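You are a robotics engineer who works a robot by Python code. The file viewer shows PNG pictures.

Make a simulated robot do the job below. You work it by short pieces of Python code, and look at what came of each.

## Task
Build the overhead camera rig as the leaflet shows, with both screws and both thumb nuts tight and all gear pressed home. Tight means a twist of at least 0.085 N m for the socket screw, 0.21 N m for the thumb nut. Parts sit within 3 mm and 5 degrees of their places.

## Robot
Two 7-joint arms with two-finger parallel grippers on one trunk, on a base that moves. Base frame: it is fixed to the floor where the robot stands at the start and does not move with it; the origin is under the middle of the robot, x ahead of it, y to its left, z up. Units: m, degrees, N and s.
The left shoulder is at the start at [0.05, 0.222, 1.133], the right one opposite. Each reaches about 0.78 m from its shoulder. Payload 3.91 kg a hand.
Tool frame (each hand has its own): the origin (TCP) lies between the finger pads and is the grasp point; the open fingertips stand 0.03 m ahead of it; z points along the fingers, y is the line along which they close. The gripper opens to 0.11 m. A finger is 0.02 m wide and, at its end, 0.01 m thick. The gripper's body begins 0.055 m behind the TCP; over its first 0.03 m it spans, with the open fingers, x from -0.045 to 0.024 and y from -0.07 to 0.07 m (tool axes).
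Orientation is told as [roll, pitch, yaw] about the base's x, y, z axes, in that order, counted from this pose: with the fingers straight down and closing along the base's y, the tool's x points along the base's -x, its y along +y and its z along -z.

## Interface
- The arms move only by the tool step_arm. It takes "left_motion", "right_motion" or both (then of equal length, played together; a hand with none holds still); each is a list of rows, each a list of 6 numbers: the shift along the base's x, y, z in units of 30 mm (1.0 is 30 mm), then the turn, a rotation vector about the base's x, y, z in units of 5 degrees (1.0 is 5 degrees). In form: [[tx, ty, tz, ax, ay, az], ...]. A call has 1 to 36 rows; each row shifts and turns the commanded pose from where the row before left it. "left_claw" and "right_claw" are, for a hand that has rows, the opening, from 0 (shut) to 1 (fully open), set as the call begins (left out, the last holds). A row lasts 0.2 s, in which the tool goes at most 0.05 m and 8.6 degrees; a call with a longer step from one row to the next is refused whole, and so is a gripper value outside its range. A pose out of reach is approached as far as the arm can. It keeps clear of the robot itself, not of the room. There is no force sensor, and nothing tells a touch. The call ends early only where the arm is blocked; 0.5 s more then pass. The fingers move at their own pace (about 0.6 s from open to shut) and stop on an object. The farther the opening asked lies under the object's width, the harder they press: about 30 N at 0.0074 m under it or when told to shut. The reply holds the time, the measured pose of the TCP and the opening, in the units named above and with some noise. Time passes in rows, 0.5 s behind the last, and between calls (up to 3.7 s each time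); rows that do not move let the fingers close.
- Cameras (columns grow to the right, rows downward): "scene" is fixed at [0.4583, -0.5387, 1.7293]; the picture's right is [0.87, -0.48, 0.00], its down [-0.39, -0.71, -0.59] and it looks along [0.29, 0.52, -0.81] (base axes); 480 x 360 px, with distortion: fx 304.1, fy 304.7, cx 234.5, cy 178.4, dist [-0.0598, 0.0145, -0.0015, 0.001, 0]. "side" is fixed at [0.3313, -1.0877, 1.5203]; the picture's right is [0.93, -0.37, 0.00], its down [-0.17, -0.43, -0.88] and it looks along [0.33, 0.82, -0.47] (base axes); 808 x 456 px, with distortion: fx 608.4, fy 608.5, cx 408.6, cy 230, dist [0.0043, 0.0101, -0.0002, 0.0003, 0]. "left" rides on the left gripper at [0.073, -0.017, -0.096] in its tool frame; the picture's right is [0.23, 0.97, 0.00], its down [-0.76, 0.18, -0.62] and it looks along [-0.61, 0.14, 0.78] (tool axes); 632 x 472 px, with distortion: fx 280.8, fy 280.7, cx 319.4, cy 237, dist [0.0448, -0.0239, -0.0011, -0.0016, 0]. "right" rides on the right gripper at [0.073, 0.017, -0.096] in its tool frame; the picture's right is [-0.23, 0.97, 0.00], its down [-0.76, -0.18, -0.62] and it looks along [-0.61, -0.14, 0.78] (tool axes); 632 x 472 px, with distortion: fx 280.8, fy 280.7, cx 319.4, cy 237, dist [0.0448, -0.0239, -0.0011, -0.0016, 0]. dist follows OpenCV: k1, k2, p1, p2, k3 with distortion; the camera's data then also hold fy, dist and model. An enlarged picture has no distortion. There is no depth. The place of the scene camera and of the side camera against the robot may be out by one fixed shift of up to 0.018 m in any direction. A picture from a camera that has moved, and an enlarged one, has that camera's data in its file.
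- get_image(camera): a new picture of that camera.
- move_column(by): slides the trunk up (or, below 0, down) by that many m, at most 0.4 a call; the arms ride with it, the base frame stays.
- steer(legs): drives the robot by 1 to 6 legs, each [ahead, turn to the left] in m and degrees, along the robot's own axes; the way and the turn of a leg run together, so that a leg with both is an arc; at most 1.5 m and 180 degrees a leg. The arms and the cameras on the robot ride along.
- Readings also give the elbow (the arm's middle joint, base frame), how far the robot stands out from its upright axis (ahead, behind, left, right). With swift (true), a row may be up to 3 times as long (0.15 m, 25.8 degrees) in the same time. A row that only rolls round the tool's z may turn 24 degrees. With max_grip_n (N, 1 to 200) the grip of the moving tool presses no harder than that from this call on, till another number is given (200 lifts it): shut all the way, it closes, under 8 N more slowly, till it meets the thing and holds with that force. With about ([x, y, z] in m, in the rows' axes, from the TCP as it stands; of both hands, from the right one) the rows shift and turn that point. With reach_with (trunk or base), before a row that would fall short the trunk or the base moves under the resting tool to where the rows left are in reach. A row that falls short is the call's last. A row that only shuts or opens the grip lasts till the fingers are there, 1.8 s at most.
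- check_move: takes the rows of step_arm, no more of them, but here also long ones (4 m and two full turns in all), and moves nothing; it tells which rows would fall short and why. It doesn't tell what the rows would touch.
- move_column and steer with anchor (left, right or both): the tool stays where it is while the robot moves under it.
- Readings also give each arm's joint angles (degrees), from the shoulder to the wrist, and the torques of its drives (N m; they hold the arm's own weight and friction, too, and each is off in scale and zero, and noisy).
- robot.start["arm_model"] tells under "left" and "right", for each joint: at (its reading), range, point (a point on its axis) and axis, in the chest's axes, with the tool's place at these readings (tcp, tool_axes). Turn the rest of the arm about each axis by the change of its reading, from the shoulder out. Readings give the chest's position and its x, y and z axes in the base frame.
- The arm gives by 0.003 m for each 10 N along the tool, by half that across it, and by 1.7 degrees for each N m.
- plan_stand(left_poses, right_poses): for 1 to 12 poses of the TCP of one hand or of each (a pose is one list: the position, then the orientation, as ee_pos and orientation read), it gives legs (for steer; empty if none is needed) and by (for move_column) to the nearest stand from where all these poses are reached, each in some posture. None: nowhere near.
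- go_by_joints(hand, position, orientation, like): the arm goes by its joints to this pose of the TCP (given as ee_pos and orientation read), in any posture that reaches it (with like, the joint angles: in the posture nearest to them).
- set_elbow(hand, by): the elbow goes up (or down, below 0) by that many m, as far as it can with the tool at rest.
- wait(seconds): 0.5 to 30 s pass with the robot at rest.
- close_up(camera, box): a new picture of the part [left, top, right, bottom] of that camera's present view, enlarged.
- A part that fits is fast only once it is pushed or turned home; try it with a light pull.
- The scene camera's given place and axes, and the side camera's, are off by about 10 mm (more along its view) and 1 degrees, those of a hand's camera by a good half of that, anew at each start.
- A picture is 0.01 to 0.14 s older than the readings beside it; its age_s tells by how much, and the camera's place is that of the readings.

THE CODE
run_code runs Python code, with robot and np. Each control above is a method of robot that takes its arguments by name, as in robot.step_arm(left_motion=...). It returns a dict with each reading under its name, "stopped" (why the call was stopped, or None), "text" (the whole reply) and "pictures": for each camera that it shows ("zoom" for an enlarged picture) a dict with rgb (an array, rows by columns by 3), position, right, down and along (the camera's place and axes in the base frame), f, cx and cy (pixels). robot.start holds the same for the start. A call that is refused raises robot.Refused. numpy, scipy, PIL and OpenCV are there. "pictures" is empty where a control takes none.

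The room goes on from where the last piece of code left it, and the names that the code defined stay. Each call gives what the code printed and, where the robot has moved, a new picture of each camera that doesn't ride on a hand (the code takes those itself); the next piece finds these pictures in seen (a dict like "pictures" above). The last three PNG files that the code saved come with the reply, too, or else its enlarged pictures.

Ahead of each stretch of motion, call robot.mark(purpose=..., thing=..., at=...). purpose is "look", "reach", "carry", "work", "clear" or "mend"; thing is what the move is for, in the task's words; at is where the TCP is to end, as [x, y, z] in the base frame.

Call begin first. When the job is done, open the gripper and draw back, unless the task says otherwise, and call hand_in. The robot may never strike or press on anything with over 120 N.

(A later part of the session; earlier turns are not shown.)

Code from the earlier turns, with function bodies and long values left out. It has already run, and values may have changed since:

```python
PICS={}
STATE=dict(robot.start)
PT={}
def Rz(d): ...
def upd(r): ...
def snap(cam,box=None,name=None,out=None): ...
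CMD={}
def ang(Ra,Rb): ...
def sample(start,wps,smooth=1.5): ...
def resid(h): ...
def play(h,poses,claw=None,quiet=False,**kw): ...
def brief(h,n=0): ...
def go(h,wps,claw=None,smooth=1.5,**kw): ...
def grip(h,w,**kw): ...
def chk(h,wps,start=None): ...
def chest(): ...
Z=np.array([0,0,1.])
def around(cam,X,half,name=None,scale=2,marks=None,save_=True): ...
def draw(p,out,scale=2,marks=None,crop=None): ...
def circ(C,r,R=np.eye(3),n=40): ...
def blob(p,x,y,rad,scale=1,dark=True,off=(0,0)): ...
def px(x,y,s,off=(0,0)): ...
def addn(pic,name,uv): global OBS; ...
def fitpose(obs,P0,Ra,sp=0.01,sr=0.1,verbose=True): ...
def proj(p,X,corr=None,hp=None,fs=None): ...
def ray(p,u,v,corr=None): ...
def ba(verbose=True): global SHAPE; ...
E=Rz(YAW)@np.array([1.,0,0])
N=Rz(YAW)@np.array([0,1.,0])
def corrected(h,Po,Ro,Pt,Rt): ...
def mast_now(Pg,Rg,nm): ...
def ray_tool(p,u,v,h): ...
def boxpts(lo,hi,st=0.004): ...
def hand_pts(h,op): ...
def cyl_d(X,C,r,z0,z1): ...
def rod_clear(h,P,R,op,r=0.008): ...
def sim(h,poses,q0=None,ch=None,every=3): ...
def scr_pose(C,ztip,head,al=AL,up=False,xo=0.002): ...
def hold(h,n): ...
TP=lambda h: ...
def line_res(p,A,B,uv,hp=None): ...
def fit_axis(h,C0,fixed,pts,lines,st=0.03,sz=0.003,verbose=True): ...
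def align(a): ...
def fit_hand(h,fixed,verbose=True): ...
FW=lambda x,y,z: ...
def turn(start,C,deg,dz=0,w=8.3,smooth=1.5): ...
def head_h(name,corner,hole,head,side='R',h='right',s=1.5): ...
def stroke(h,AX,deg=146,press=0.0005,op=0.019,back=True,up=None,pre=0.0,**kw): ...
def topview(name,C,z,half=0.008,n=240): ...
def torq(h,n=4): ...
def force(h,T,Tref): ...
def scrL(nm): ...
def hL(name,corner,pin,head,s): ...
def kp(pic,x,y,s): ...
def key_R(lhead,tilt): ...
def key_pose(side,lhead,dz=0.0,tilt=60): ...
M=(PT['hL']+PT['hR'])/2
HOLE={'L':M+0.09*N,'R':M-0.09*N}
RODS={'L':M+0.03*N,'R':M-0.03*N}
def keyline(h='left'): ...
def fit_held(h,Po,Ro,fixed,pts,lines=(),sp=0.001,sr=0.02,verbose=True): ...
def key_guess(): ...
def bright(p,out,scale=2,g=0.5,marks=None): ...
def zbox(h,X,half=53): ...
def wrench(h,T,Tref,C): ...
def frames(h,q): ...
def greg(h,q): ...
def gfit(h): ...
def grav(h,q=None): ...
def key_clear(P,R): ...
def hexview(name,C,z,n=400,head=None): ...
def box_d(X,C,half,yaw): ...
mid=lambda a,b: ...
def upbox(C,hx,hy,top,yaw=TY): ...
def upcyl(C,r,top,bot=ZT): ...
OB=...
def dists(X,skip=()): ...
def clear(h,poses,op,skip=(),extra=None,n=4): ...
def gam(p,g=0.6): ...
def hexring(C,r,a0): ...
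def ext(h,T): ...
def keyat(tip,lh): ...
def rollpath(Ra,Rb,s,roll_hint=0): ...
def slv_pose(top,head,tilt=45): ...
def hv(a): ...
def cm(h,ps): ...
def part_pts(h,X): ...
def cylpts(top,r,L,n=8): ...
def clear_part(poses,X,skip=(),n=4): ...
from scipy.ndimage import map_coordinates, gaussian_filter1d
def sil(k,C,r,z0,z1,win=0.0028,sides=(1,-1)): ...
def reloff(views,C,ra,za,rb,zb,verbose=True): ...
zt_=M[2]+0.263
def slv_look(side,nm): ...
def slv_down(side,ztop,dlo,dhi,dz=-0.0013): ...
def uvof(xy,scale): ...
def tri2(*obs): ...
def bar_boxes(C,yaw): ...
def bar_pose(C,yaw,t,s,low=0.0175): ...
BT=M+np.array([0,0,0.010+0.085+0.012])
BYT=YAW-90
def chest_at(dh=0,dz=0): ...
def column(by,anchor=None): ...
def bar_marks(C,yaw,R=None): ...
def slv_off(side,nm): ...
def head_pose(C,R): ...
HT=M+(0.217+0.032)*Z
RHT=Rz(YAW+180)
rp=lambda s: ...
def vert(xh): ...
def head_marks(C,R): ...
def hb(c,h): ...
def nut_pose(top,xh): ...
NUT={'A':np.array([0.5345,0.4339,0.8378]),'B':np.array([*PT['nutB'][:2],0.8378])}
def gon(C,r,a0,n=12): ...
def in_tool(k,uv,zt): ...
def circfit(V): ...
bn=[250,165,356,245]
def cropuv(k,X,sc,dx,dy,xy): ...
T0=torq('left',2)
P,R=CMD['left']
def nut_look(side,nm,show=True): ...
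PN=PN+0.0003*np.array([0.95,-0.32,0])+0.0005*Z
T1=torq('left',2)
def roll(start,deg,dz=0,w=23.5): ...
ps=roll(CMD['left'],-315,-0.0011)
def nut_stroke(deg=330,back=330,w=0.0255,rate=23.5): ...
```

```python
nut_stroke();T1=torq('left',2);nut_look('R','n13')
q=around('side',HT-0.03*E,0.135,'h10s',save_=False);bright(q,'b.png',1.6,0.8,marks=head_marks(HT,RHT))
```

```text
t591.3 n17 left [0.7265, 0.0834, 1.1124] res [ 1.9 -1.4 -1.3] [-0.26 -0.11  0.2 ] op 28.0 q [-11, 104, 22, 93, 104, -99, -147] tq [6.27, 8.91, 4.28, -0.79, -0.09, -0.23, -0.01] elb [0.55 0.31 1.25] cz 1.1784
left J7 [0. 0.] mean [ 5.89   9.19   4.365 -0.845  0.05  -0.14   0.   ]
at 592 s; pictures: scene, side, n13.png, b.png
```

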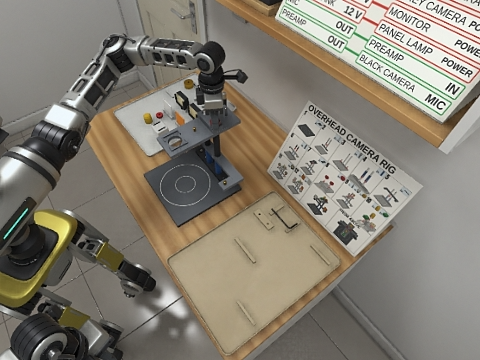

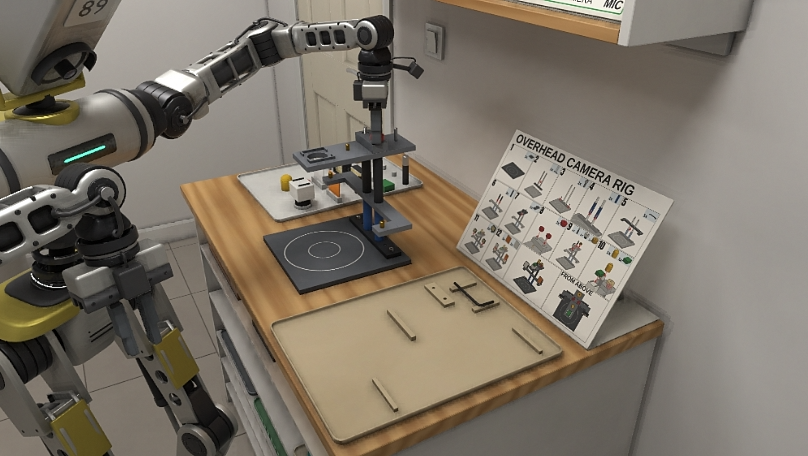

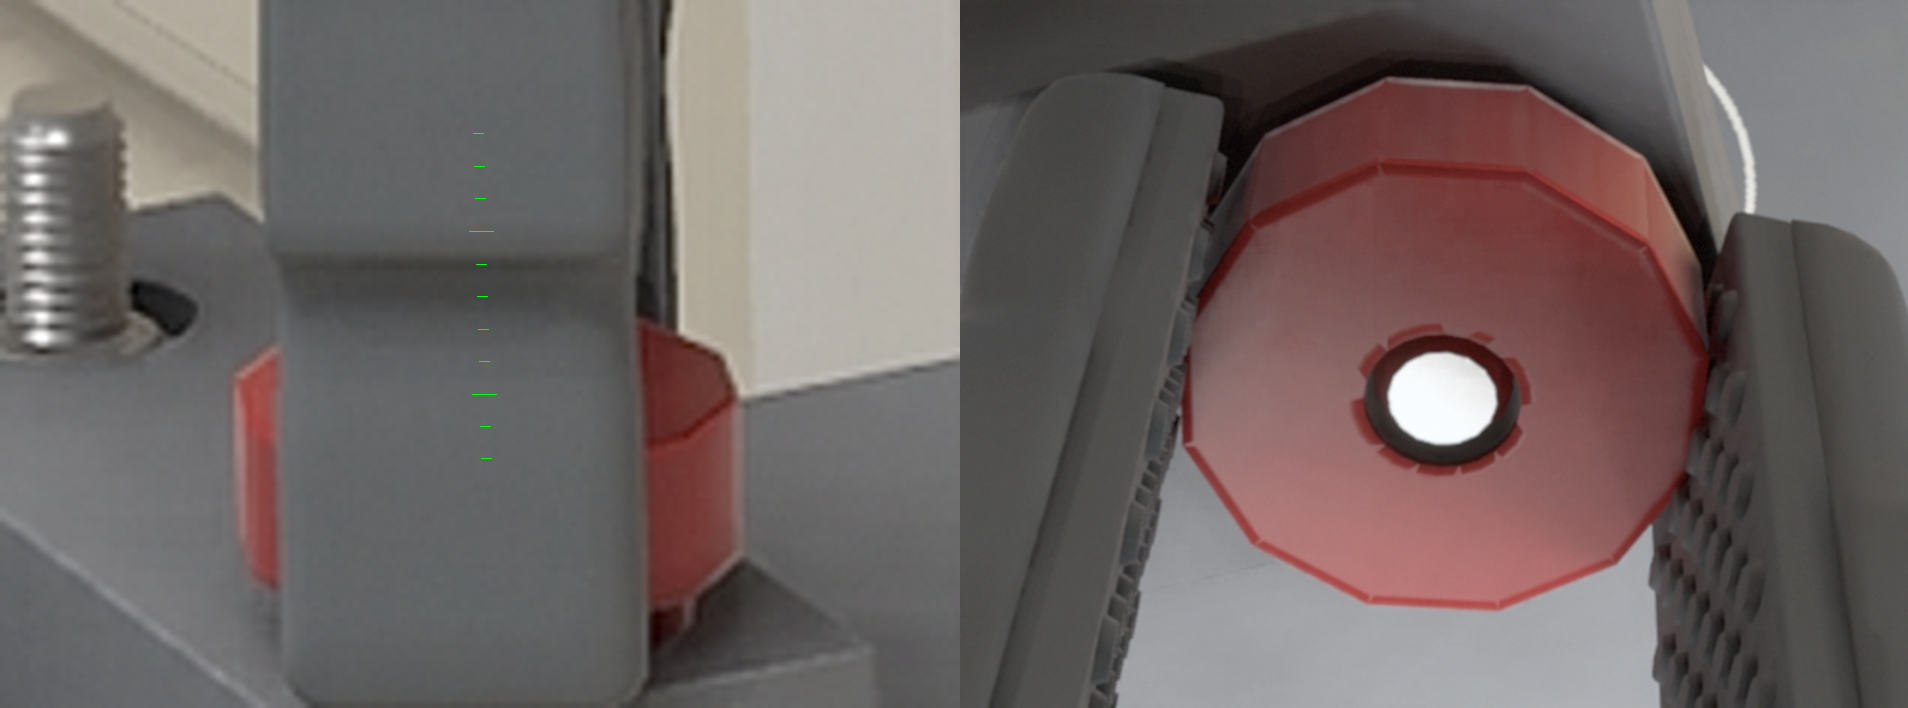

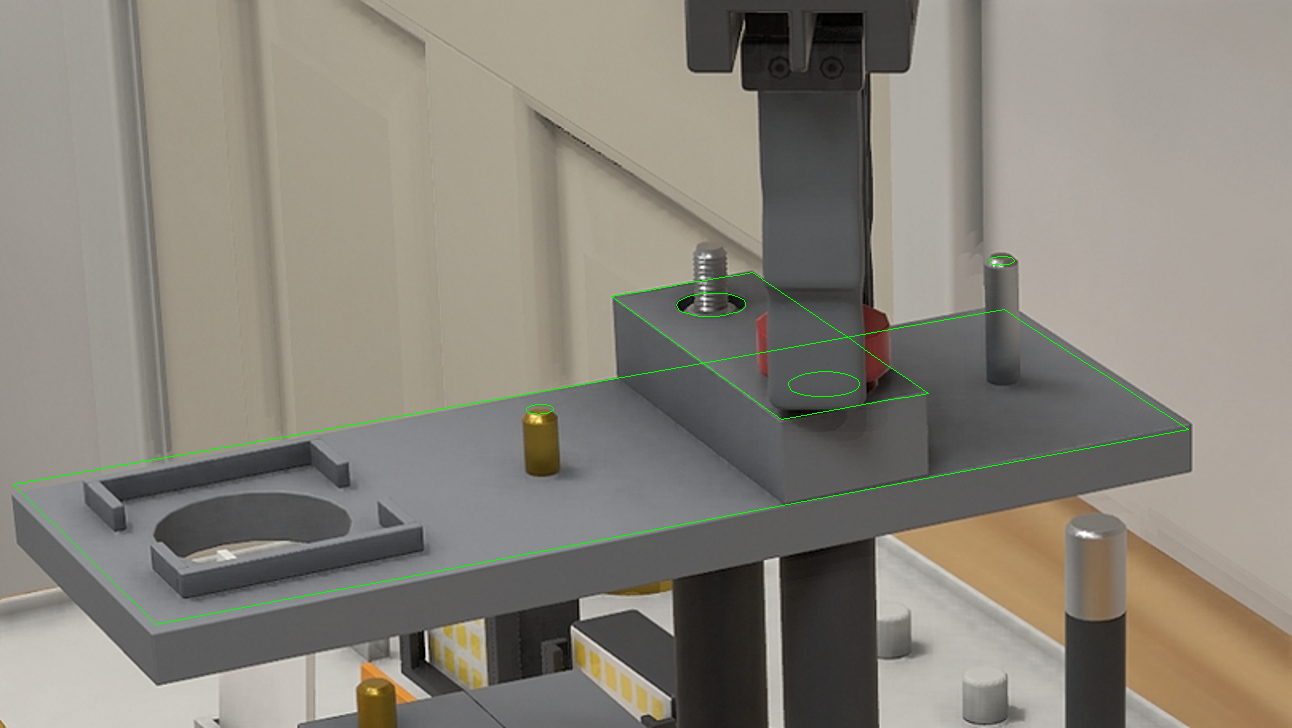

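```python
def nut_angle(k):
    "the nut's turn in the hand (deg, mod 30), from its outline"
    p=dict(PICS[k]);p['hand']=(np.zeros(3),np.eye(3));im=p['rgb'].astype(float);red=(im[...,0]-im[...,1])/(im[...,0]+im[...,1]+10)
    a=np.radians(np.arange(125,236,1.0));rs=np.arange(0.011,0.019,0.00005);out=[]
    for t in a:
        uv=proj(p,np.c_[rs*np.cos(t),rs*np.sin(t),np.full(len(rs),0.0187)]);v=map_coordinates(red,[uv[:,1],uv[:,0]],order=1);out.append(rs[np.argmin(gaussian_filter1d(v,3,order=1))])
    A=np.c_[np.ones(len(a)),np.cos(a),np.sin(a),np.cos(12*a),np.sin(12*a)];x=np.linalg.lstsq(A,np.array(out),rcond=None)[0]
    return round(np.degrees(np.arctan2(x[4],x[3]))/12%30,1),round(np.hypot(x[3],x[4])*1000,2)
print([nut_angle(k) for k in('n7','n9','n10','n11','n12','n13')])
play('left',hold('left',1)+roll(CMD['left'],330,0.0005),claw=0.039,quiet=True)
snap('left',bn,'n14');print('before',nut_angle('n14'))
robot.mark(purpose='work',thing='first thumb nut (tighten)',at=list(CMD['left'][0]))
play('left',hold('left',2)+roll(CMD['left'],-90,-0.0003,15),claw=0.0);T1=torq('left',2);snap('left',bn,'n15');print(nut_angle('n15'))
```

```text
[(np.float64(14.0), np.float64(0.21)), (np.float64(15.8), np.float64(0.2)), (np.float64(16.6), np.float64(0.2)), (np.float64(16.4), np.float64(0.21)), (np.float64(10.9), np.float64(0.21)), (np.float64(4.5), np.float64(0.21))]
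before (np.float64(6.7), np.float64(0.21))
t598.6 n9 left [0.7267, 0.0825, 1.1131] res [ 2.1 -2.3 -0.8] [ 0.14 -0.02  0.1 ] op 27.8 q [-4, 117, 2, 93, 117, -86, 88] tq [6.25, 9.45, 4.78, -1.8, 0.1, -0.54, -0.06] elb [0.53 0.29 1.31] cz 1.1807
left J7 [-0.01  0.01] mean [ 6.25  10.07   4.55  -1.785  0.21  -0.505  0.   ]
(np.float64(1.7), np.float64(0.2))
at 600 s; pictures: scene, side, 683_zoom.png, 687_zoom.png
```

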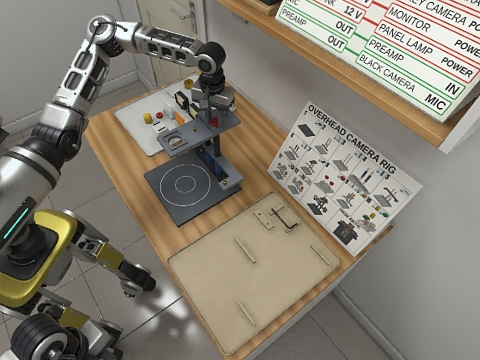

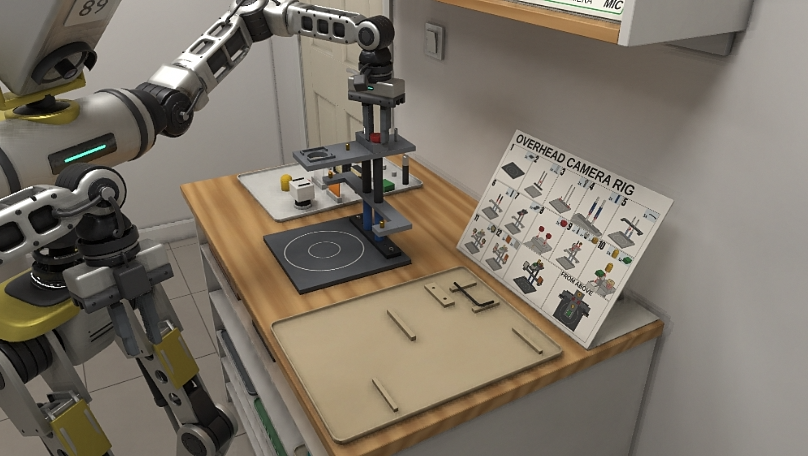

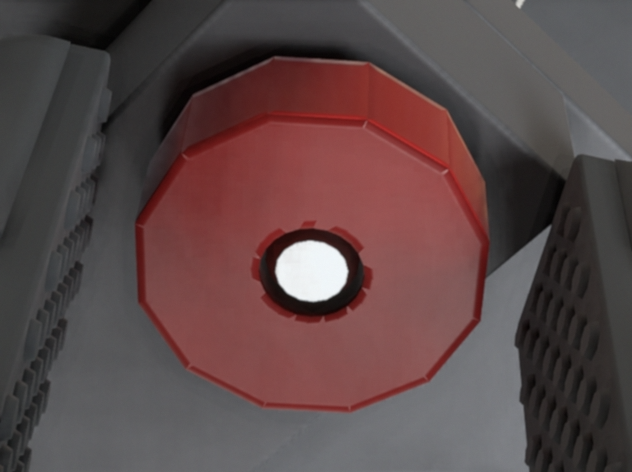

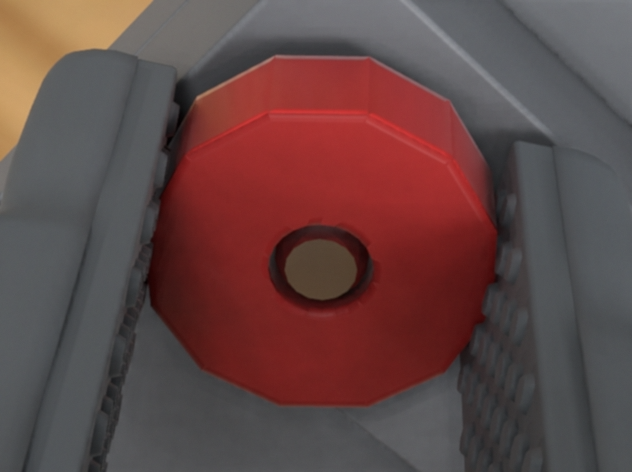

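```python
def nut_step(deg,rate=12):
    play('left',roll(CMD['left'],-deg,0,rate),quiet=True)
    t=[STATE['left_joint torques'][6]]+[upd(robot.wait(seconds=0.5))['left_joint torques'][6]]
    snap('left',bn,'nx');print('turn',deg,'J7',STATE['left_joint angles'][6],'tq',t,'nut',nut_angle('nx')[0],'res',resid('left')[1]);return -t[-1]
for i in range(4):
    if nut_step(45)>0.06: break
q=around('side',HT-0.03*E,0.135,'h10s',save_=False);bright(q,'b.png',1.6,0.8,marks=head_marks(HT,RHT))
```

```text
turn 45 J7 45.2 tq [-0.16, -0.09] nut 0.6 res [ 0.09 -0.11  0.1 ]
at 601 s; pictures: scene, side, b.png
```

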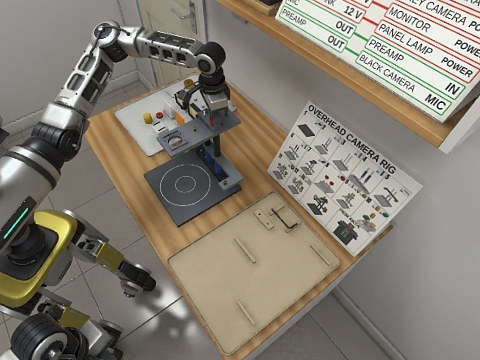

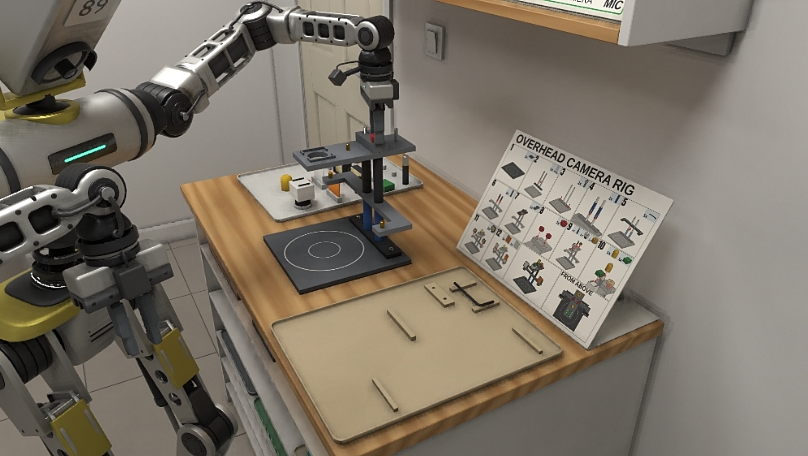

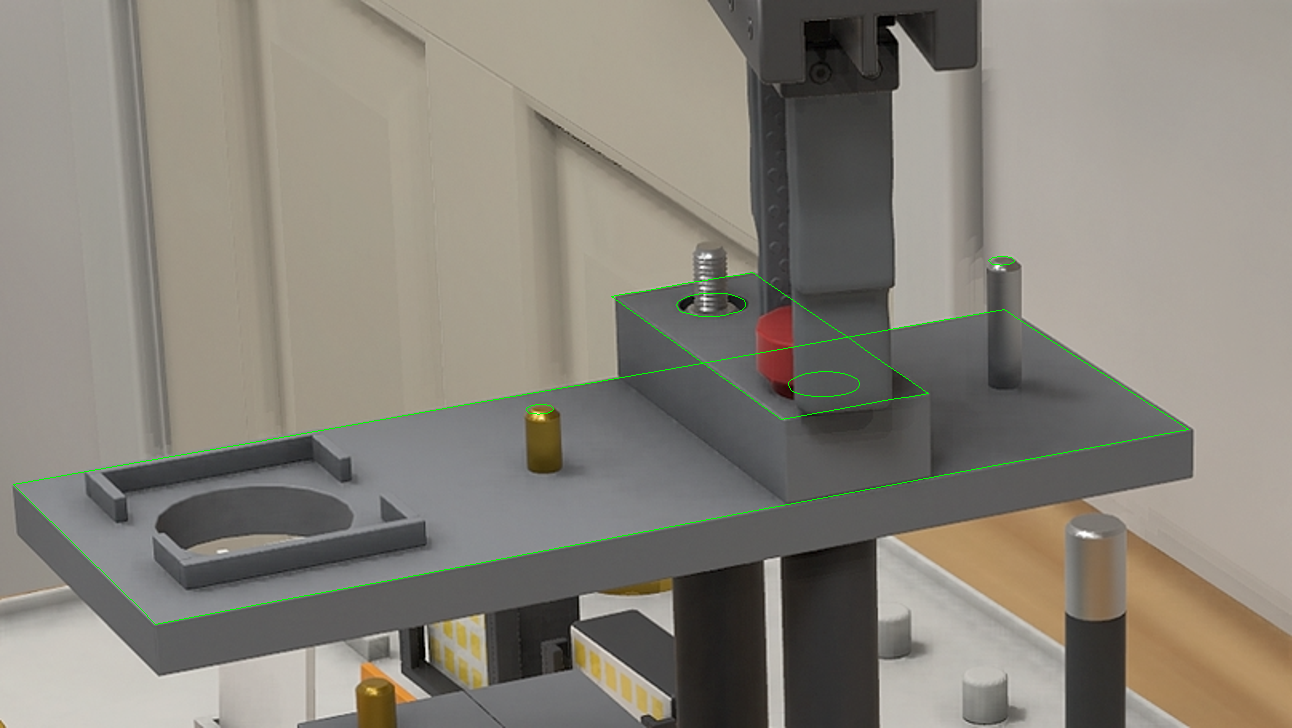

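```python
for i in range(3):
    tq=nut_step(25,9)
    if tq>0.32: break
T1=torq('left',2)
```

```text
turn 25 J7 21.3 tq [-0.21, -0.17] nut 29.9 res [-0.04 -0.45  0.2 ]
turn 25 J7 -3.0 tq [-0.28, -0.21] nut 29.3 res [ 0.11 -0.17  0.5 ]
turn 25 J7 -28.0 tq [-0.13, -0.11] nut 29.1 res [-0.1  -0.01  0.1 ]
left J7 [-0.09 -0.07] mean [ 8.42  11.535  6.64  -2.13  -0.315  0.16  -0.08 ]
at 608 s; pictures: scene, side, 696_zoom.png, 699_zoom.png, 702_zoom.png
```

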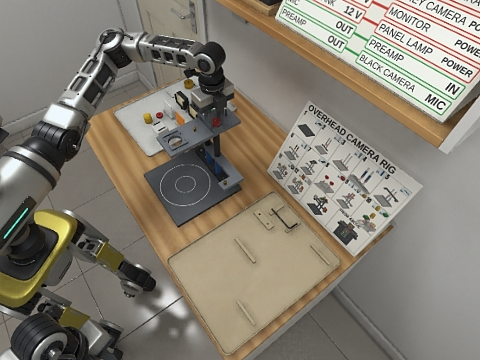

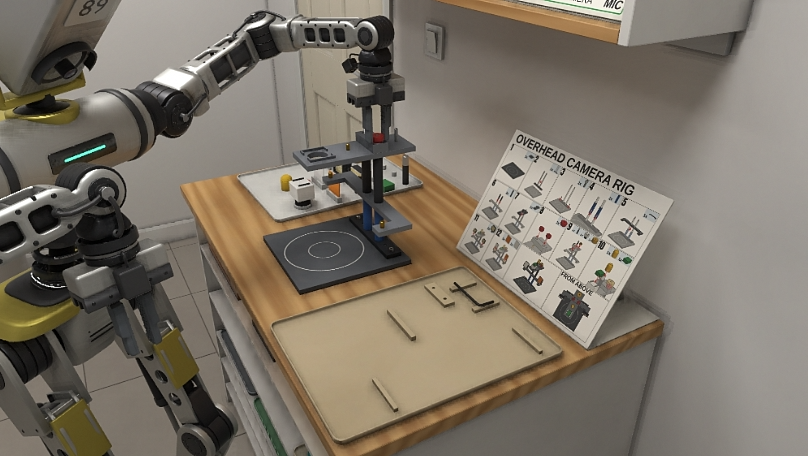

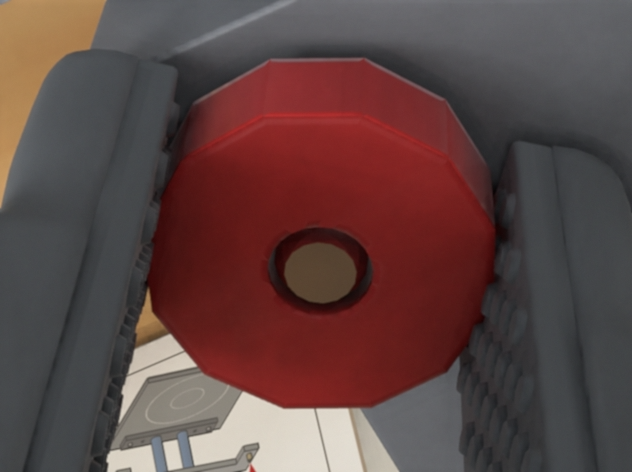

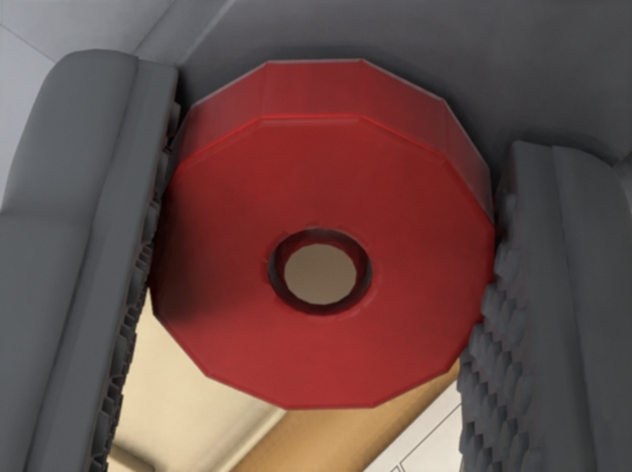

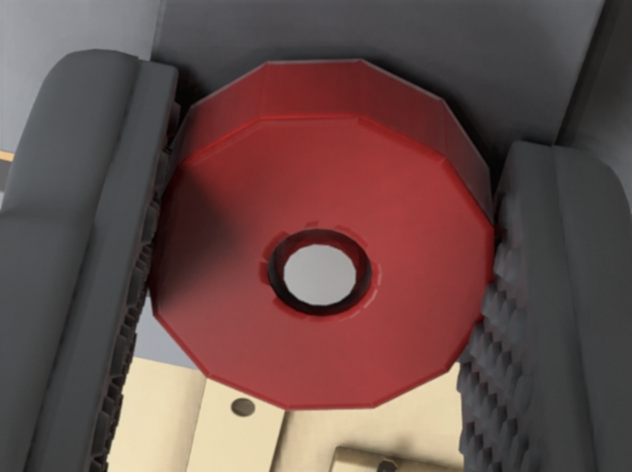

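```python
P,R=CMD['left']
play('left',[(P,Rz(-a)@R) for a in (1.5,3,4.2,5,5.5,5.8)])
T1=torq('left',3);snap('left',bn,'nx');print(nut_angle('nx'),resid('left'))
q=around('side',M+0.13*Z,0.25,'h11s',save_=False);bright(q,'b.png',1.6,0.8,marks=head_marks(HT,RHT)+bar_marks(BT,BYT)+[circ(HOLE['R']+0.016*Z,0.005)])
```

```text
t609.1 n6 left [0.7265, 0.0825, 1.1129] res [ 1.9 -2.3 -1. ] [-0.3  -0.01  0.8 ] op 27.7 q [-8, 107, 15, 93, 107, -96, -33] tq [7.71, 10.74, 5.3, -1.62, -0.53, -0.68, -0.34] elb [0.54 0.3  1.27] cz 1.1807
left J7 [-0.23 -0.16 -0.14] mean [ 7.283 10.997  5.39  -1.837 -0.51  -0.663 -0.177]
(np.float64(28.5), np.float64(0.19)) (array([ 1.9, -2.2, -1. ]), array([-0.3 ,  0.09,  0.4 ]))
at 611 s; pictures: scene, side, b.png
```

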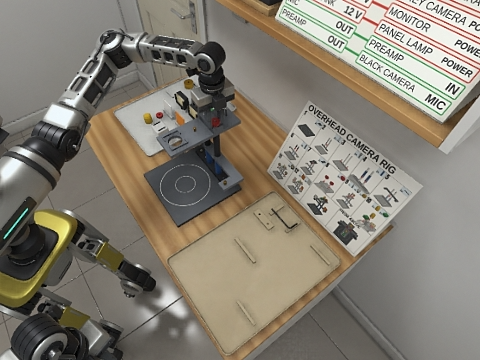

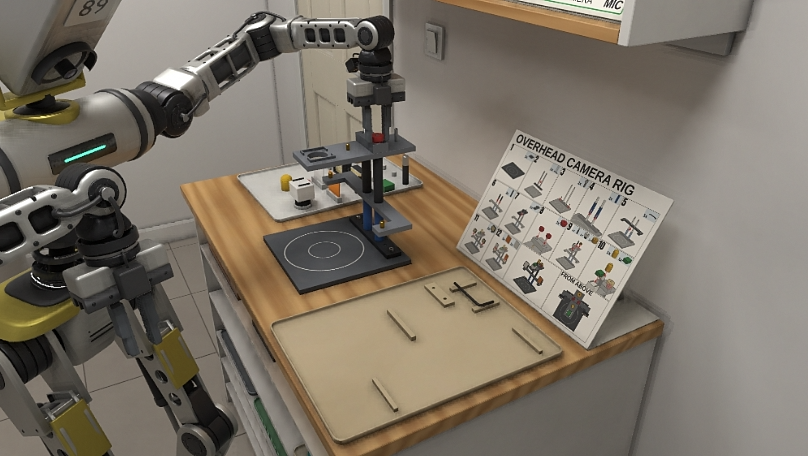

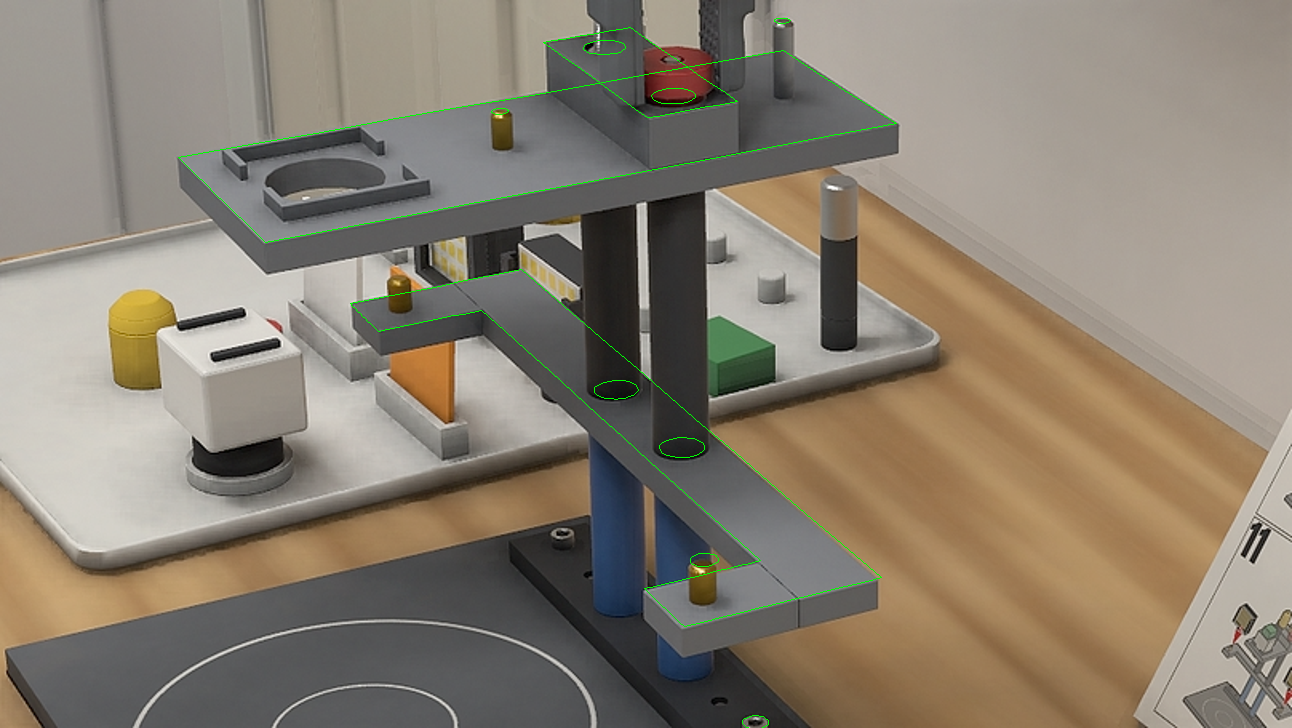

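```python
OB['nutR']=upcyl(RODS['R'],0.015,zt_+0.001)
OB['whold']=upbox((PT['wf_L']+PT['wf_R'])/2,0.008,0.036,0.838);OB['ohold']=upbox((PT['of_L']+PT['of_R'])/2,0.008,0.036,0.838)
NUT['B']=np.array([0.6424,0.4816,0.8378])
P,R=CMD['left'];xh=np.degrees(np.arctan2(R[1,0],R[0,0]));print(xh)
Pg,Rg=nut_pose(NUT['B'],190)
wps=[(P+0.035*Z,R,18),(np.array([0.725,0.2,1.145]),vert(115),38,8.3),(np.array([0.70,0.40,1.03]),vert(170),42,8.3),(Pg+0.09*Z,Rg,35,8.3),(Pg+0.04*Z,Rg,25)]
ps=[CMD['left']]*1+sample(CMD['left'],wps);clear('left',ps[4:],0.038,n=4);cm('left',ps);clear('left',[(Pg,Rg)],0.038,skip=('nutB',))
robot.mark(purpose='reach',thing='second thumb nut',at=list(Pg))
play('left',ps+[ps[-1]],claw=0.038)
p=around('left',NUT['B'],0.04,'n20',save_=False);bright(p,'a.png',1.5,0.7,marks=[circ(NUT['B'],0.0043)])
p=snap('left',None,'n20f');bright(p,'c.png',2,0.7)
q=around('side',HT-0.03*E,0.135,'h12s',save_=False);bright(q,'b.png',1.6,0.8,marks=head_marks(HT,RHT))
```

```text
92.19999999999996
clear: rodL 23.6@1, white 23.9@15, foam 27.3@15, nutB 29.1@15
check (x1): every row is in reach
clear: table 3.3@0, whold 20.4@0, white 21.8@0, foam 25.8@0
t615.4 n21 left [0.6442, 0.4805, 0.8959] res [ 1.8 -1.1 -0.9] [-0.18 -0.13 -0.2 ] op 38.2 q [63, 123, -110, 75, 120, -56, -3] tq [-3.77, 6.32, 3.82, -1.93, -0.09, 0.07, 0.04] elb [0.41 0.41 1.24] cz 1.1811
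at 615 s; pictures: scene, side, a.png, c.png, b.png
```

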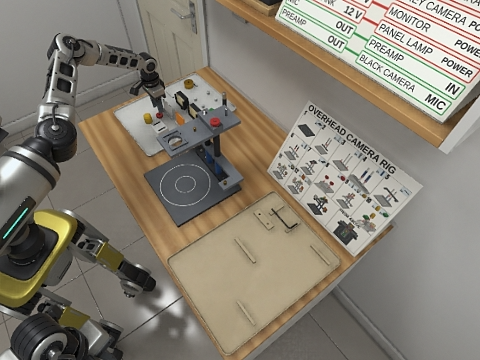

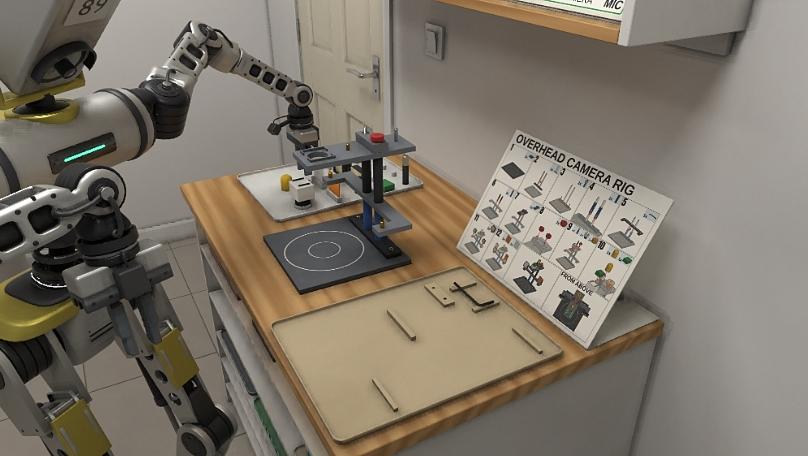

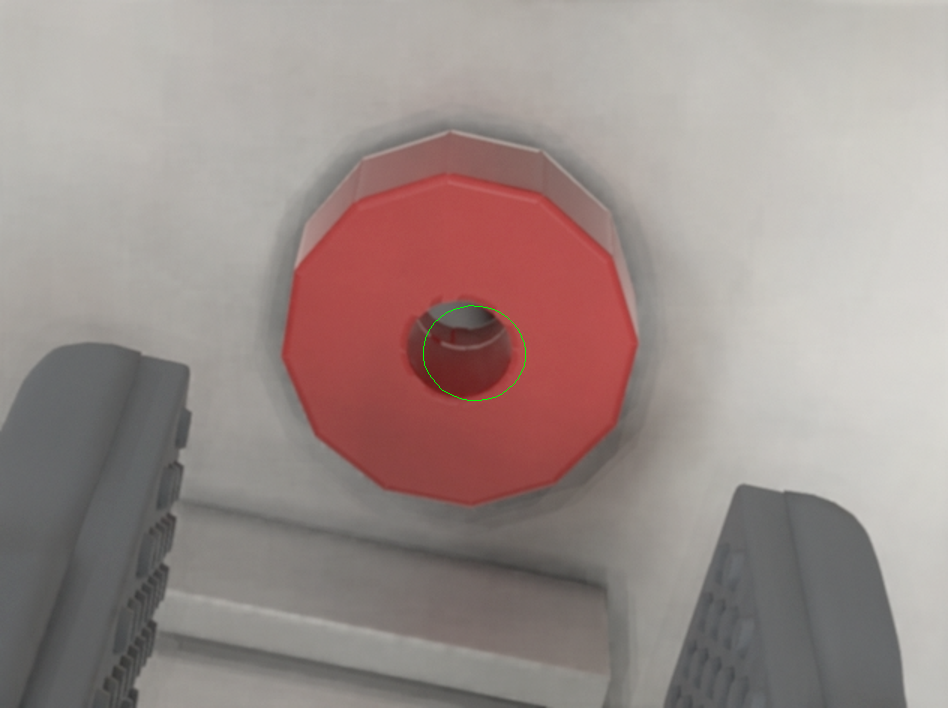

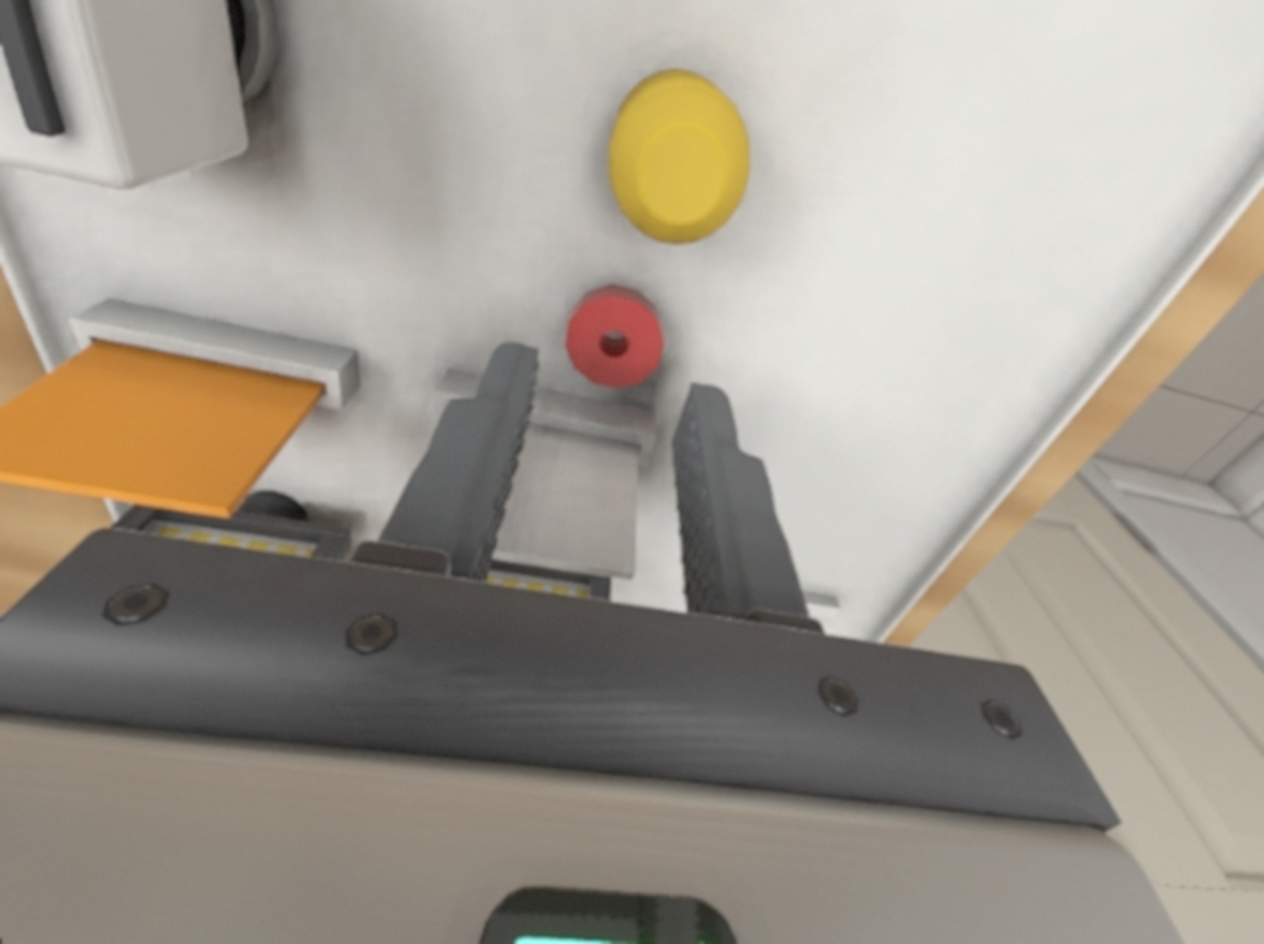

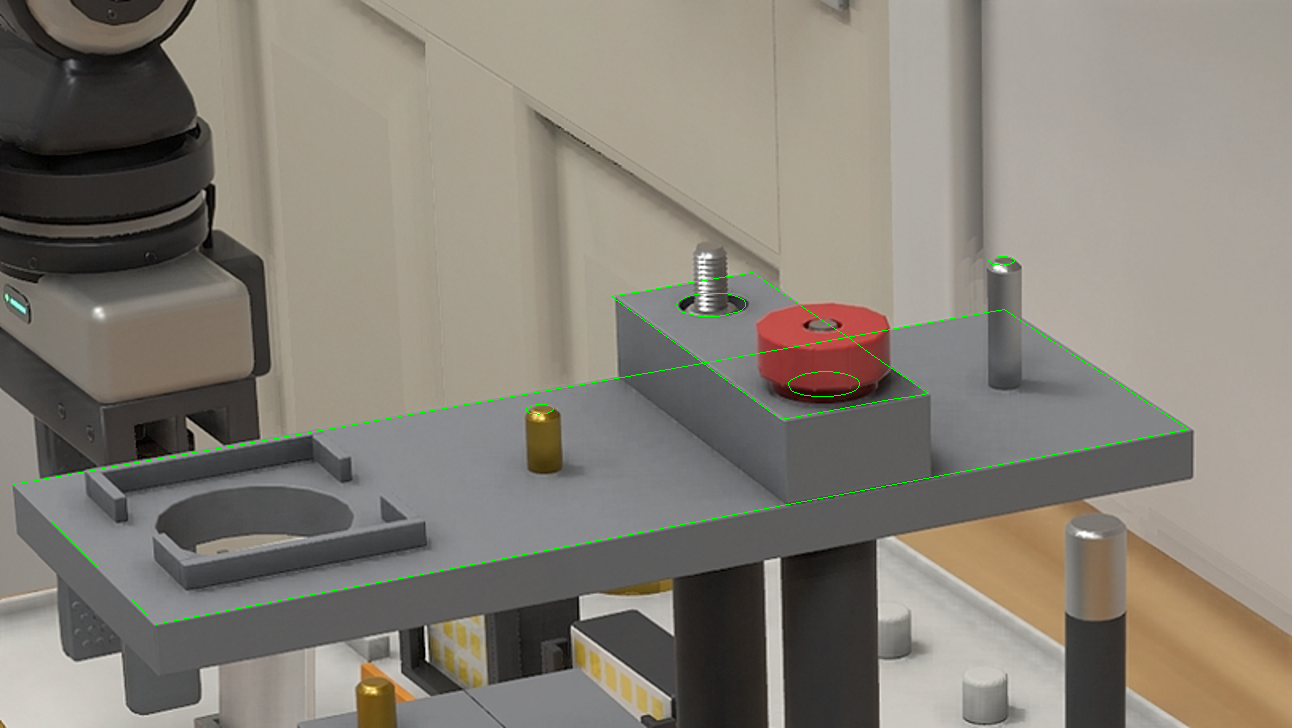

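```python
Xt=in_tool('n20',uvof((460,349),1.5),0.0585);print('nut in tool',np.round(Xt*1000,2))
Pg2=Pg+Rg@np.array([Xt[0],Xt[1],0])*0.85
go('left',[(Pg2+0.003*Z,Rg,13),(Pg2,Rg,3)])
grip('left',0.0,max_grip_n=12)
p=snap('left',bn,'n21');bright(p,'c.png',1.0,0.7)
OB.pop('nutB');XP=part_pts('left',cylpts(NUT['B'],0.015,0.014,3))
Ph,Rh=nut_pose(RODS['L']+(0.263+0.014+0.003)*Z+np.array([-0.0015,0.0004,0]),300)
B=[(Pg2+0.012*Z,Rg,10),(Pg2+0.09*Z,Rg,32),(np.array([0.70,0.40,1.06]),vert(228),42,8.3),(Ph+0.016*Z+0.1*N,vert(282),42,8.3),(Ph+0.014*Z+0.01*N,Rh,35,8.3),(Ph+0.005*Z,Rh,12),(Ph,Rh,5)]
ps=sample(CMD['left'],B);assert clear('left',ps[1:],0.029)>0.01;clear_part(ps[1:-3],XP,skip=('table',));cm('left',ps)
robot.mark(purpose='carry',thing='second thumb nut onto the left stud',at=list(Ph-0.012*Z))
play('left',ps+[ps[-1]])
tip=RODS['L']+0.263*Z
p=snap('left',[200,110,420,274],'n22');bright(p,'a.png',2,0.7,marks=[circ(tip,0.003),circ(RODS['R']+0.263*Z,0.003)]+head_marks(HT,RHT)[:1])
q=around('side',tip,0.03,'n22s',save_=False);c=proj(q,tip);draw(dict(q,rgb=gam(q,0.7)),'b.png',5,crop=(int(c[0])-120,int(c[1])-90,int(c[0])+120,int(c[1])+70),marks=[circ(tip,0.003),circ(tip+0.017*Z,0.0043)])
q=around('scene',tip,0.03,'n22c',save_=False);c=proj(q,tip);draw(dict(q,rgb=gam(q,0.7)),'c.png',6,crop=(int(c[0])-90,int(c[1])-70,int(c[0])+90,int(c[1])+60),marks=[circ(tip+0.017*Z,0.0043)])
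```

```text
nut in tool [ 1.66  0.35 58.5 ]
t617.3 n6 left [0.641, 0.4815, 0.8558] res [ 0.  -0.1 -1. ] [-0.18 -0.13 -0.2 ] op 38.2 q [68, 119, -118, 72, 121, -51, -5] tq [-3.42, 4.93, 3.32, -2.12, 0.01, -0.03, 0.0] elb [0.42 0.41 1.22] cz 1.1811
t618.1 n1 left [0.6413, 0.4824, 0.855] res [ 0.3  0.8 -1.8] [-0.08 -0.12  0.2 ] op 29.6 q [68, 119, -118, 72, 121, -50, -4] tq [-2.66, 4.46, 3.14, -2.33, 0.06, 0.03, 0.03] elb [0.42 0.41 1.22] cz 1.1811
clear: rodL 11.2@19, hblock 20.0@19, table 20.8@0, whold 22.7@0
part clear: rodL 16.0@16, whold 16.5@0, foam 20.8@0, white 21.2@0
check (x1): every row is in reach
t622.7 n22 left [0.7191, 0.144, 1.1288] res [ 1.4 -0.4 -1.6] [-0.22 -0.01  0.2 ] op 29.5 q [6, 132, -23, 94, 132, -76, 154] tq [4.55, 9.13, 4.08, -3.42, 0.05, -0.07, -0.06] elb [0.48 0.29 1.37] cz 1.1811
at 623 s; pictures: scene, side, a.png, b.png, c.png
```

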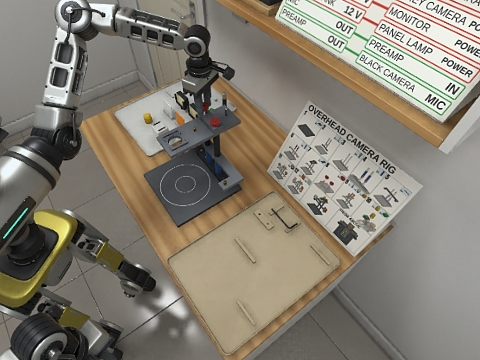

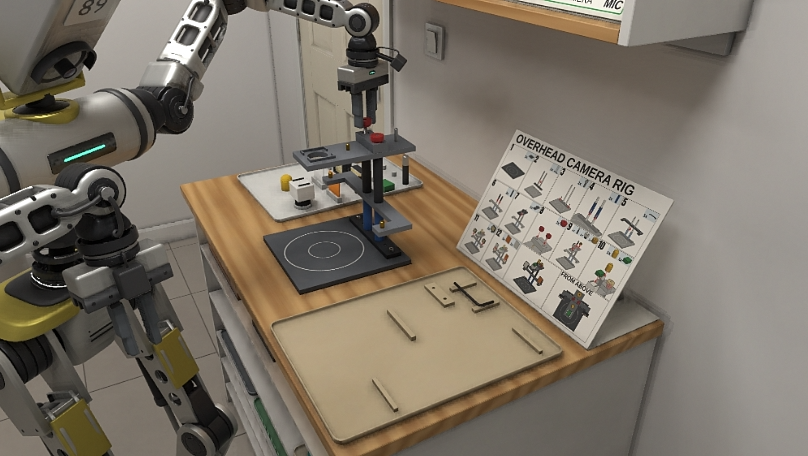

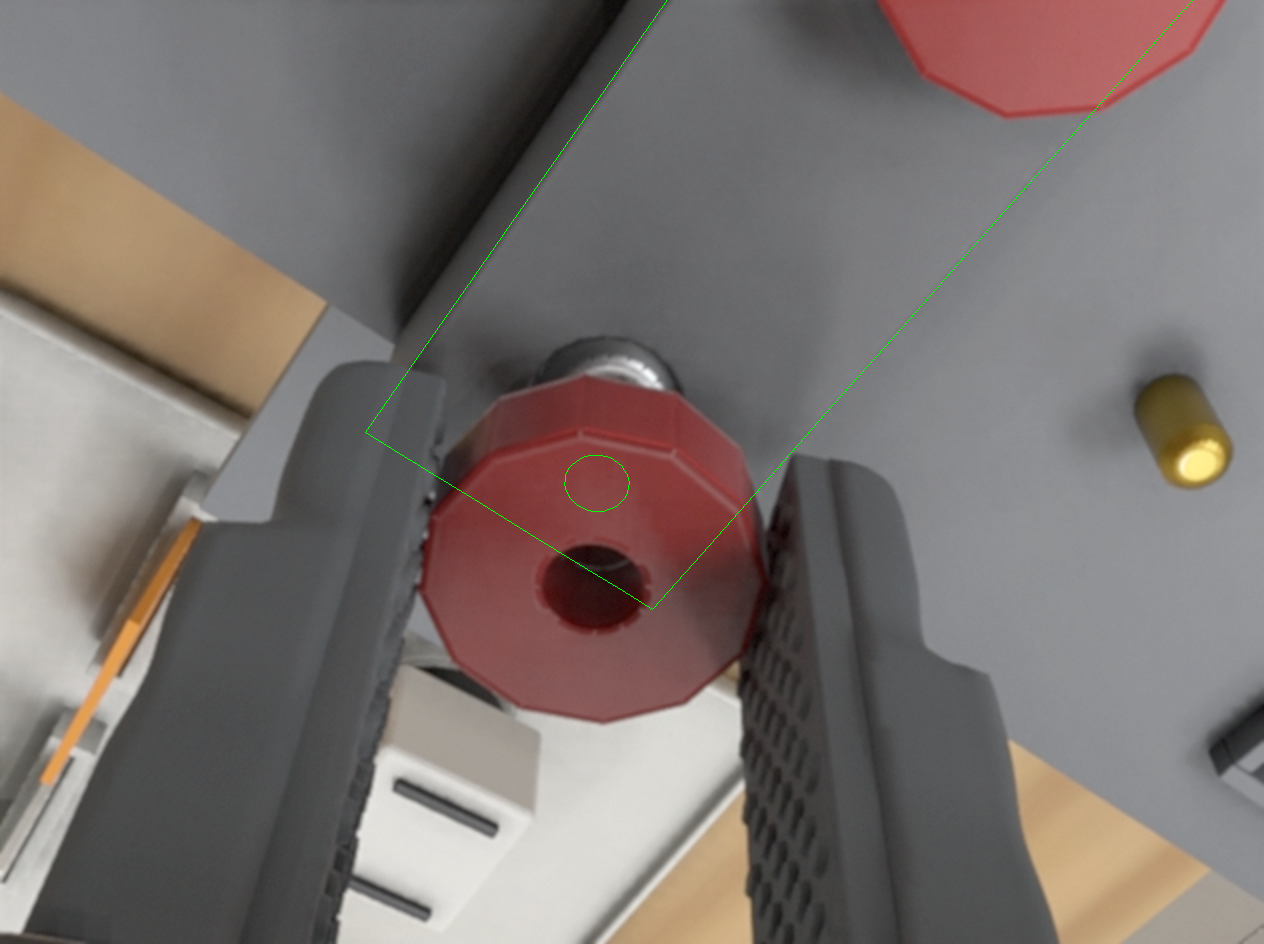

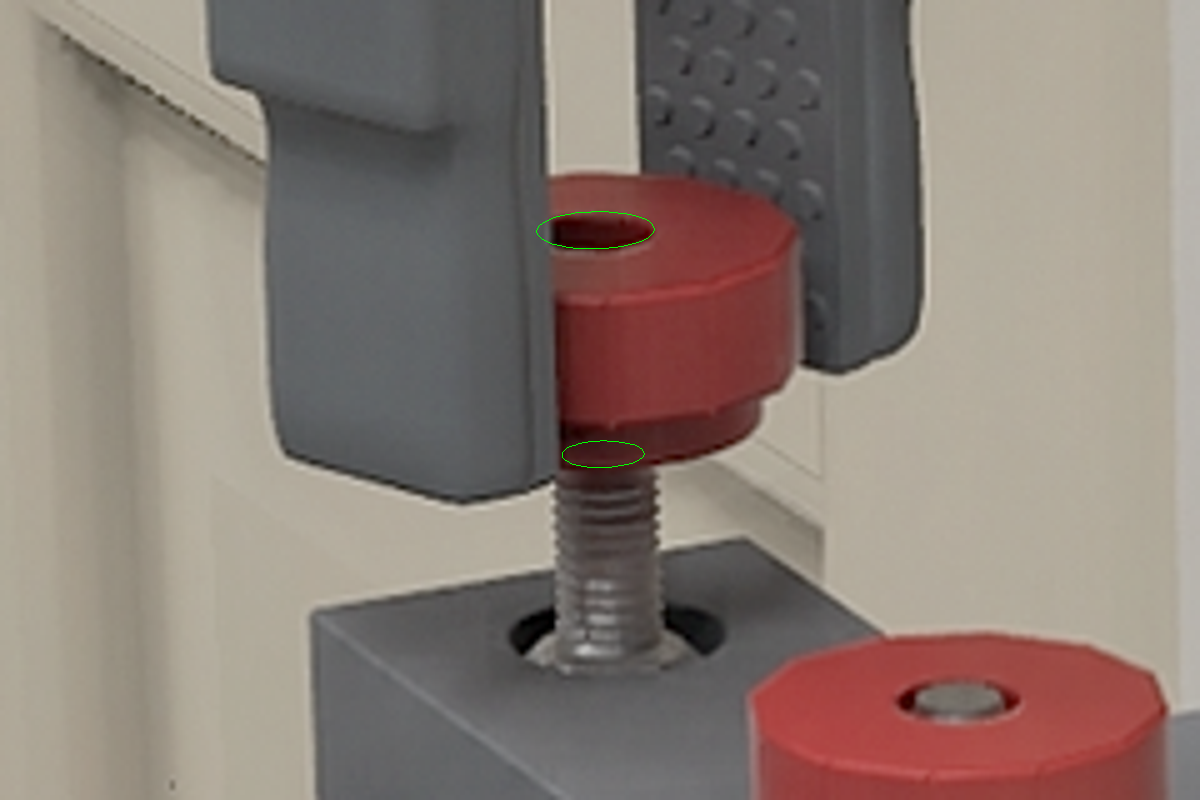

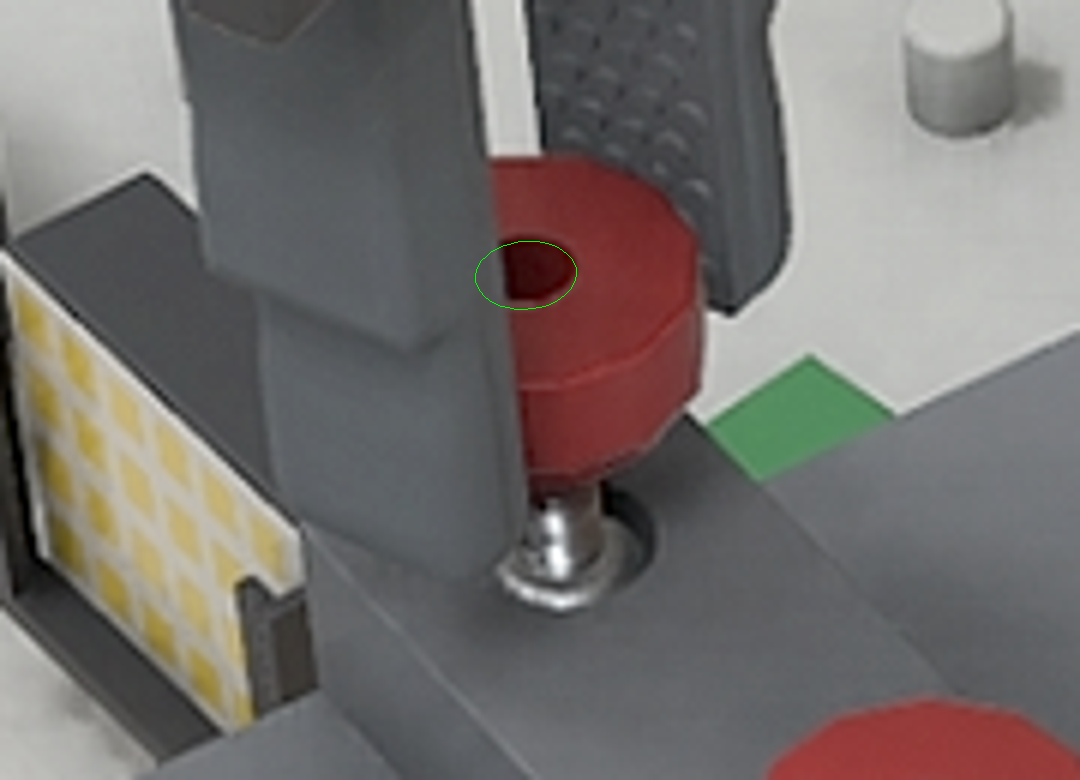

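```python
tr=RODS['R']+0.263*Z
p=around('left',tr,0.02,'n23',save_=False);bright(p,'a.png',1.0,0.7,marks=[circ(tr,0.003)])
im=p['rgb'].astype(float);print(proj(p,tr))
```

```text
[316.6362 236.021 ]
at 623 s; pictures: a.png
```

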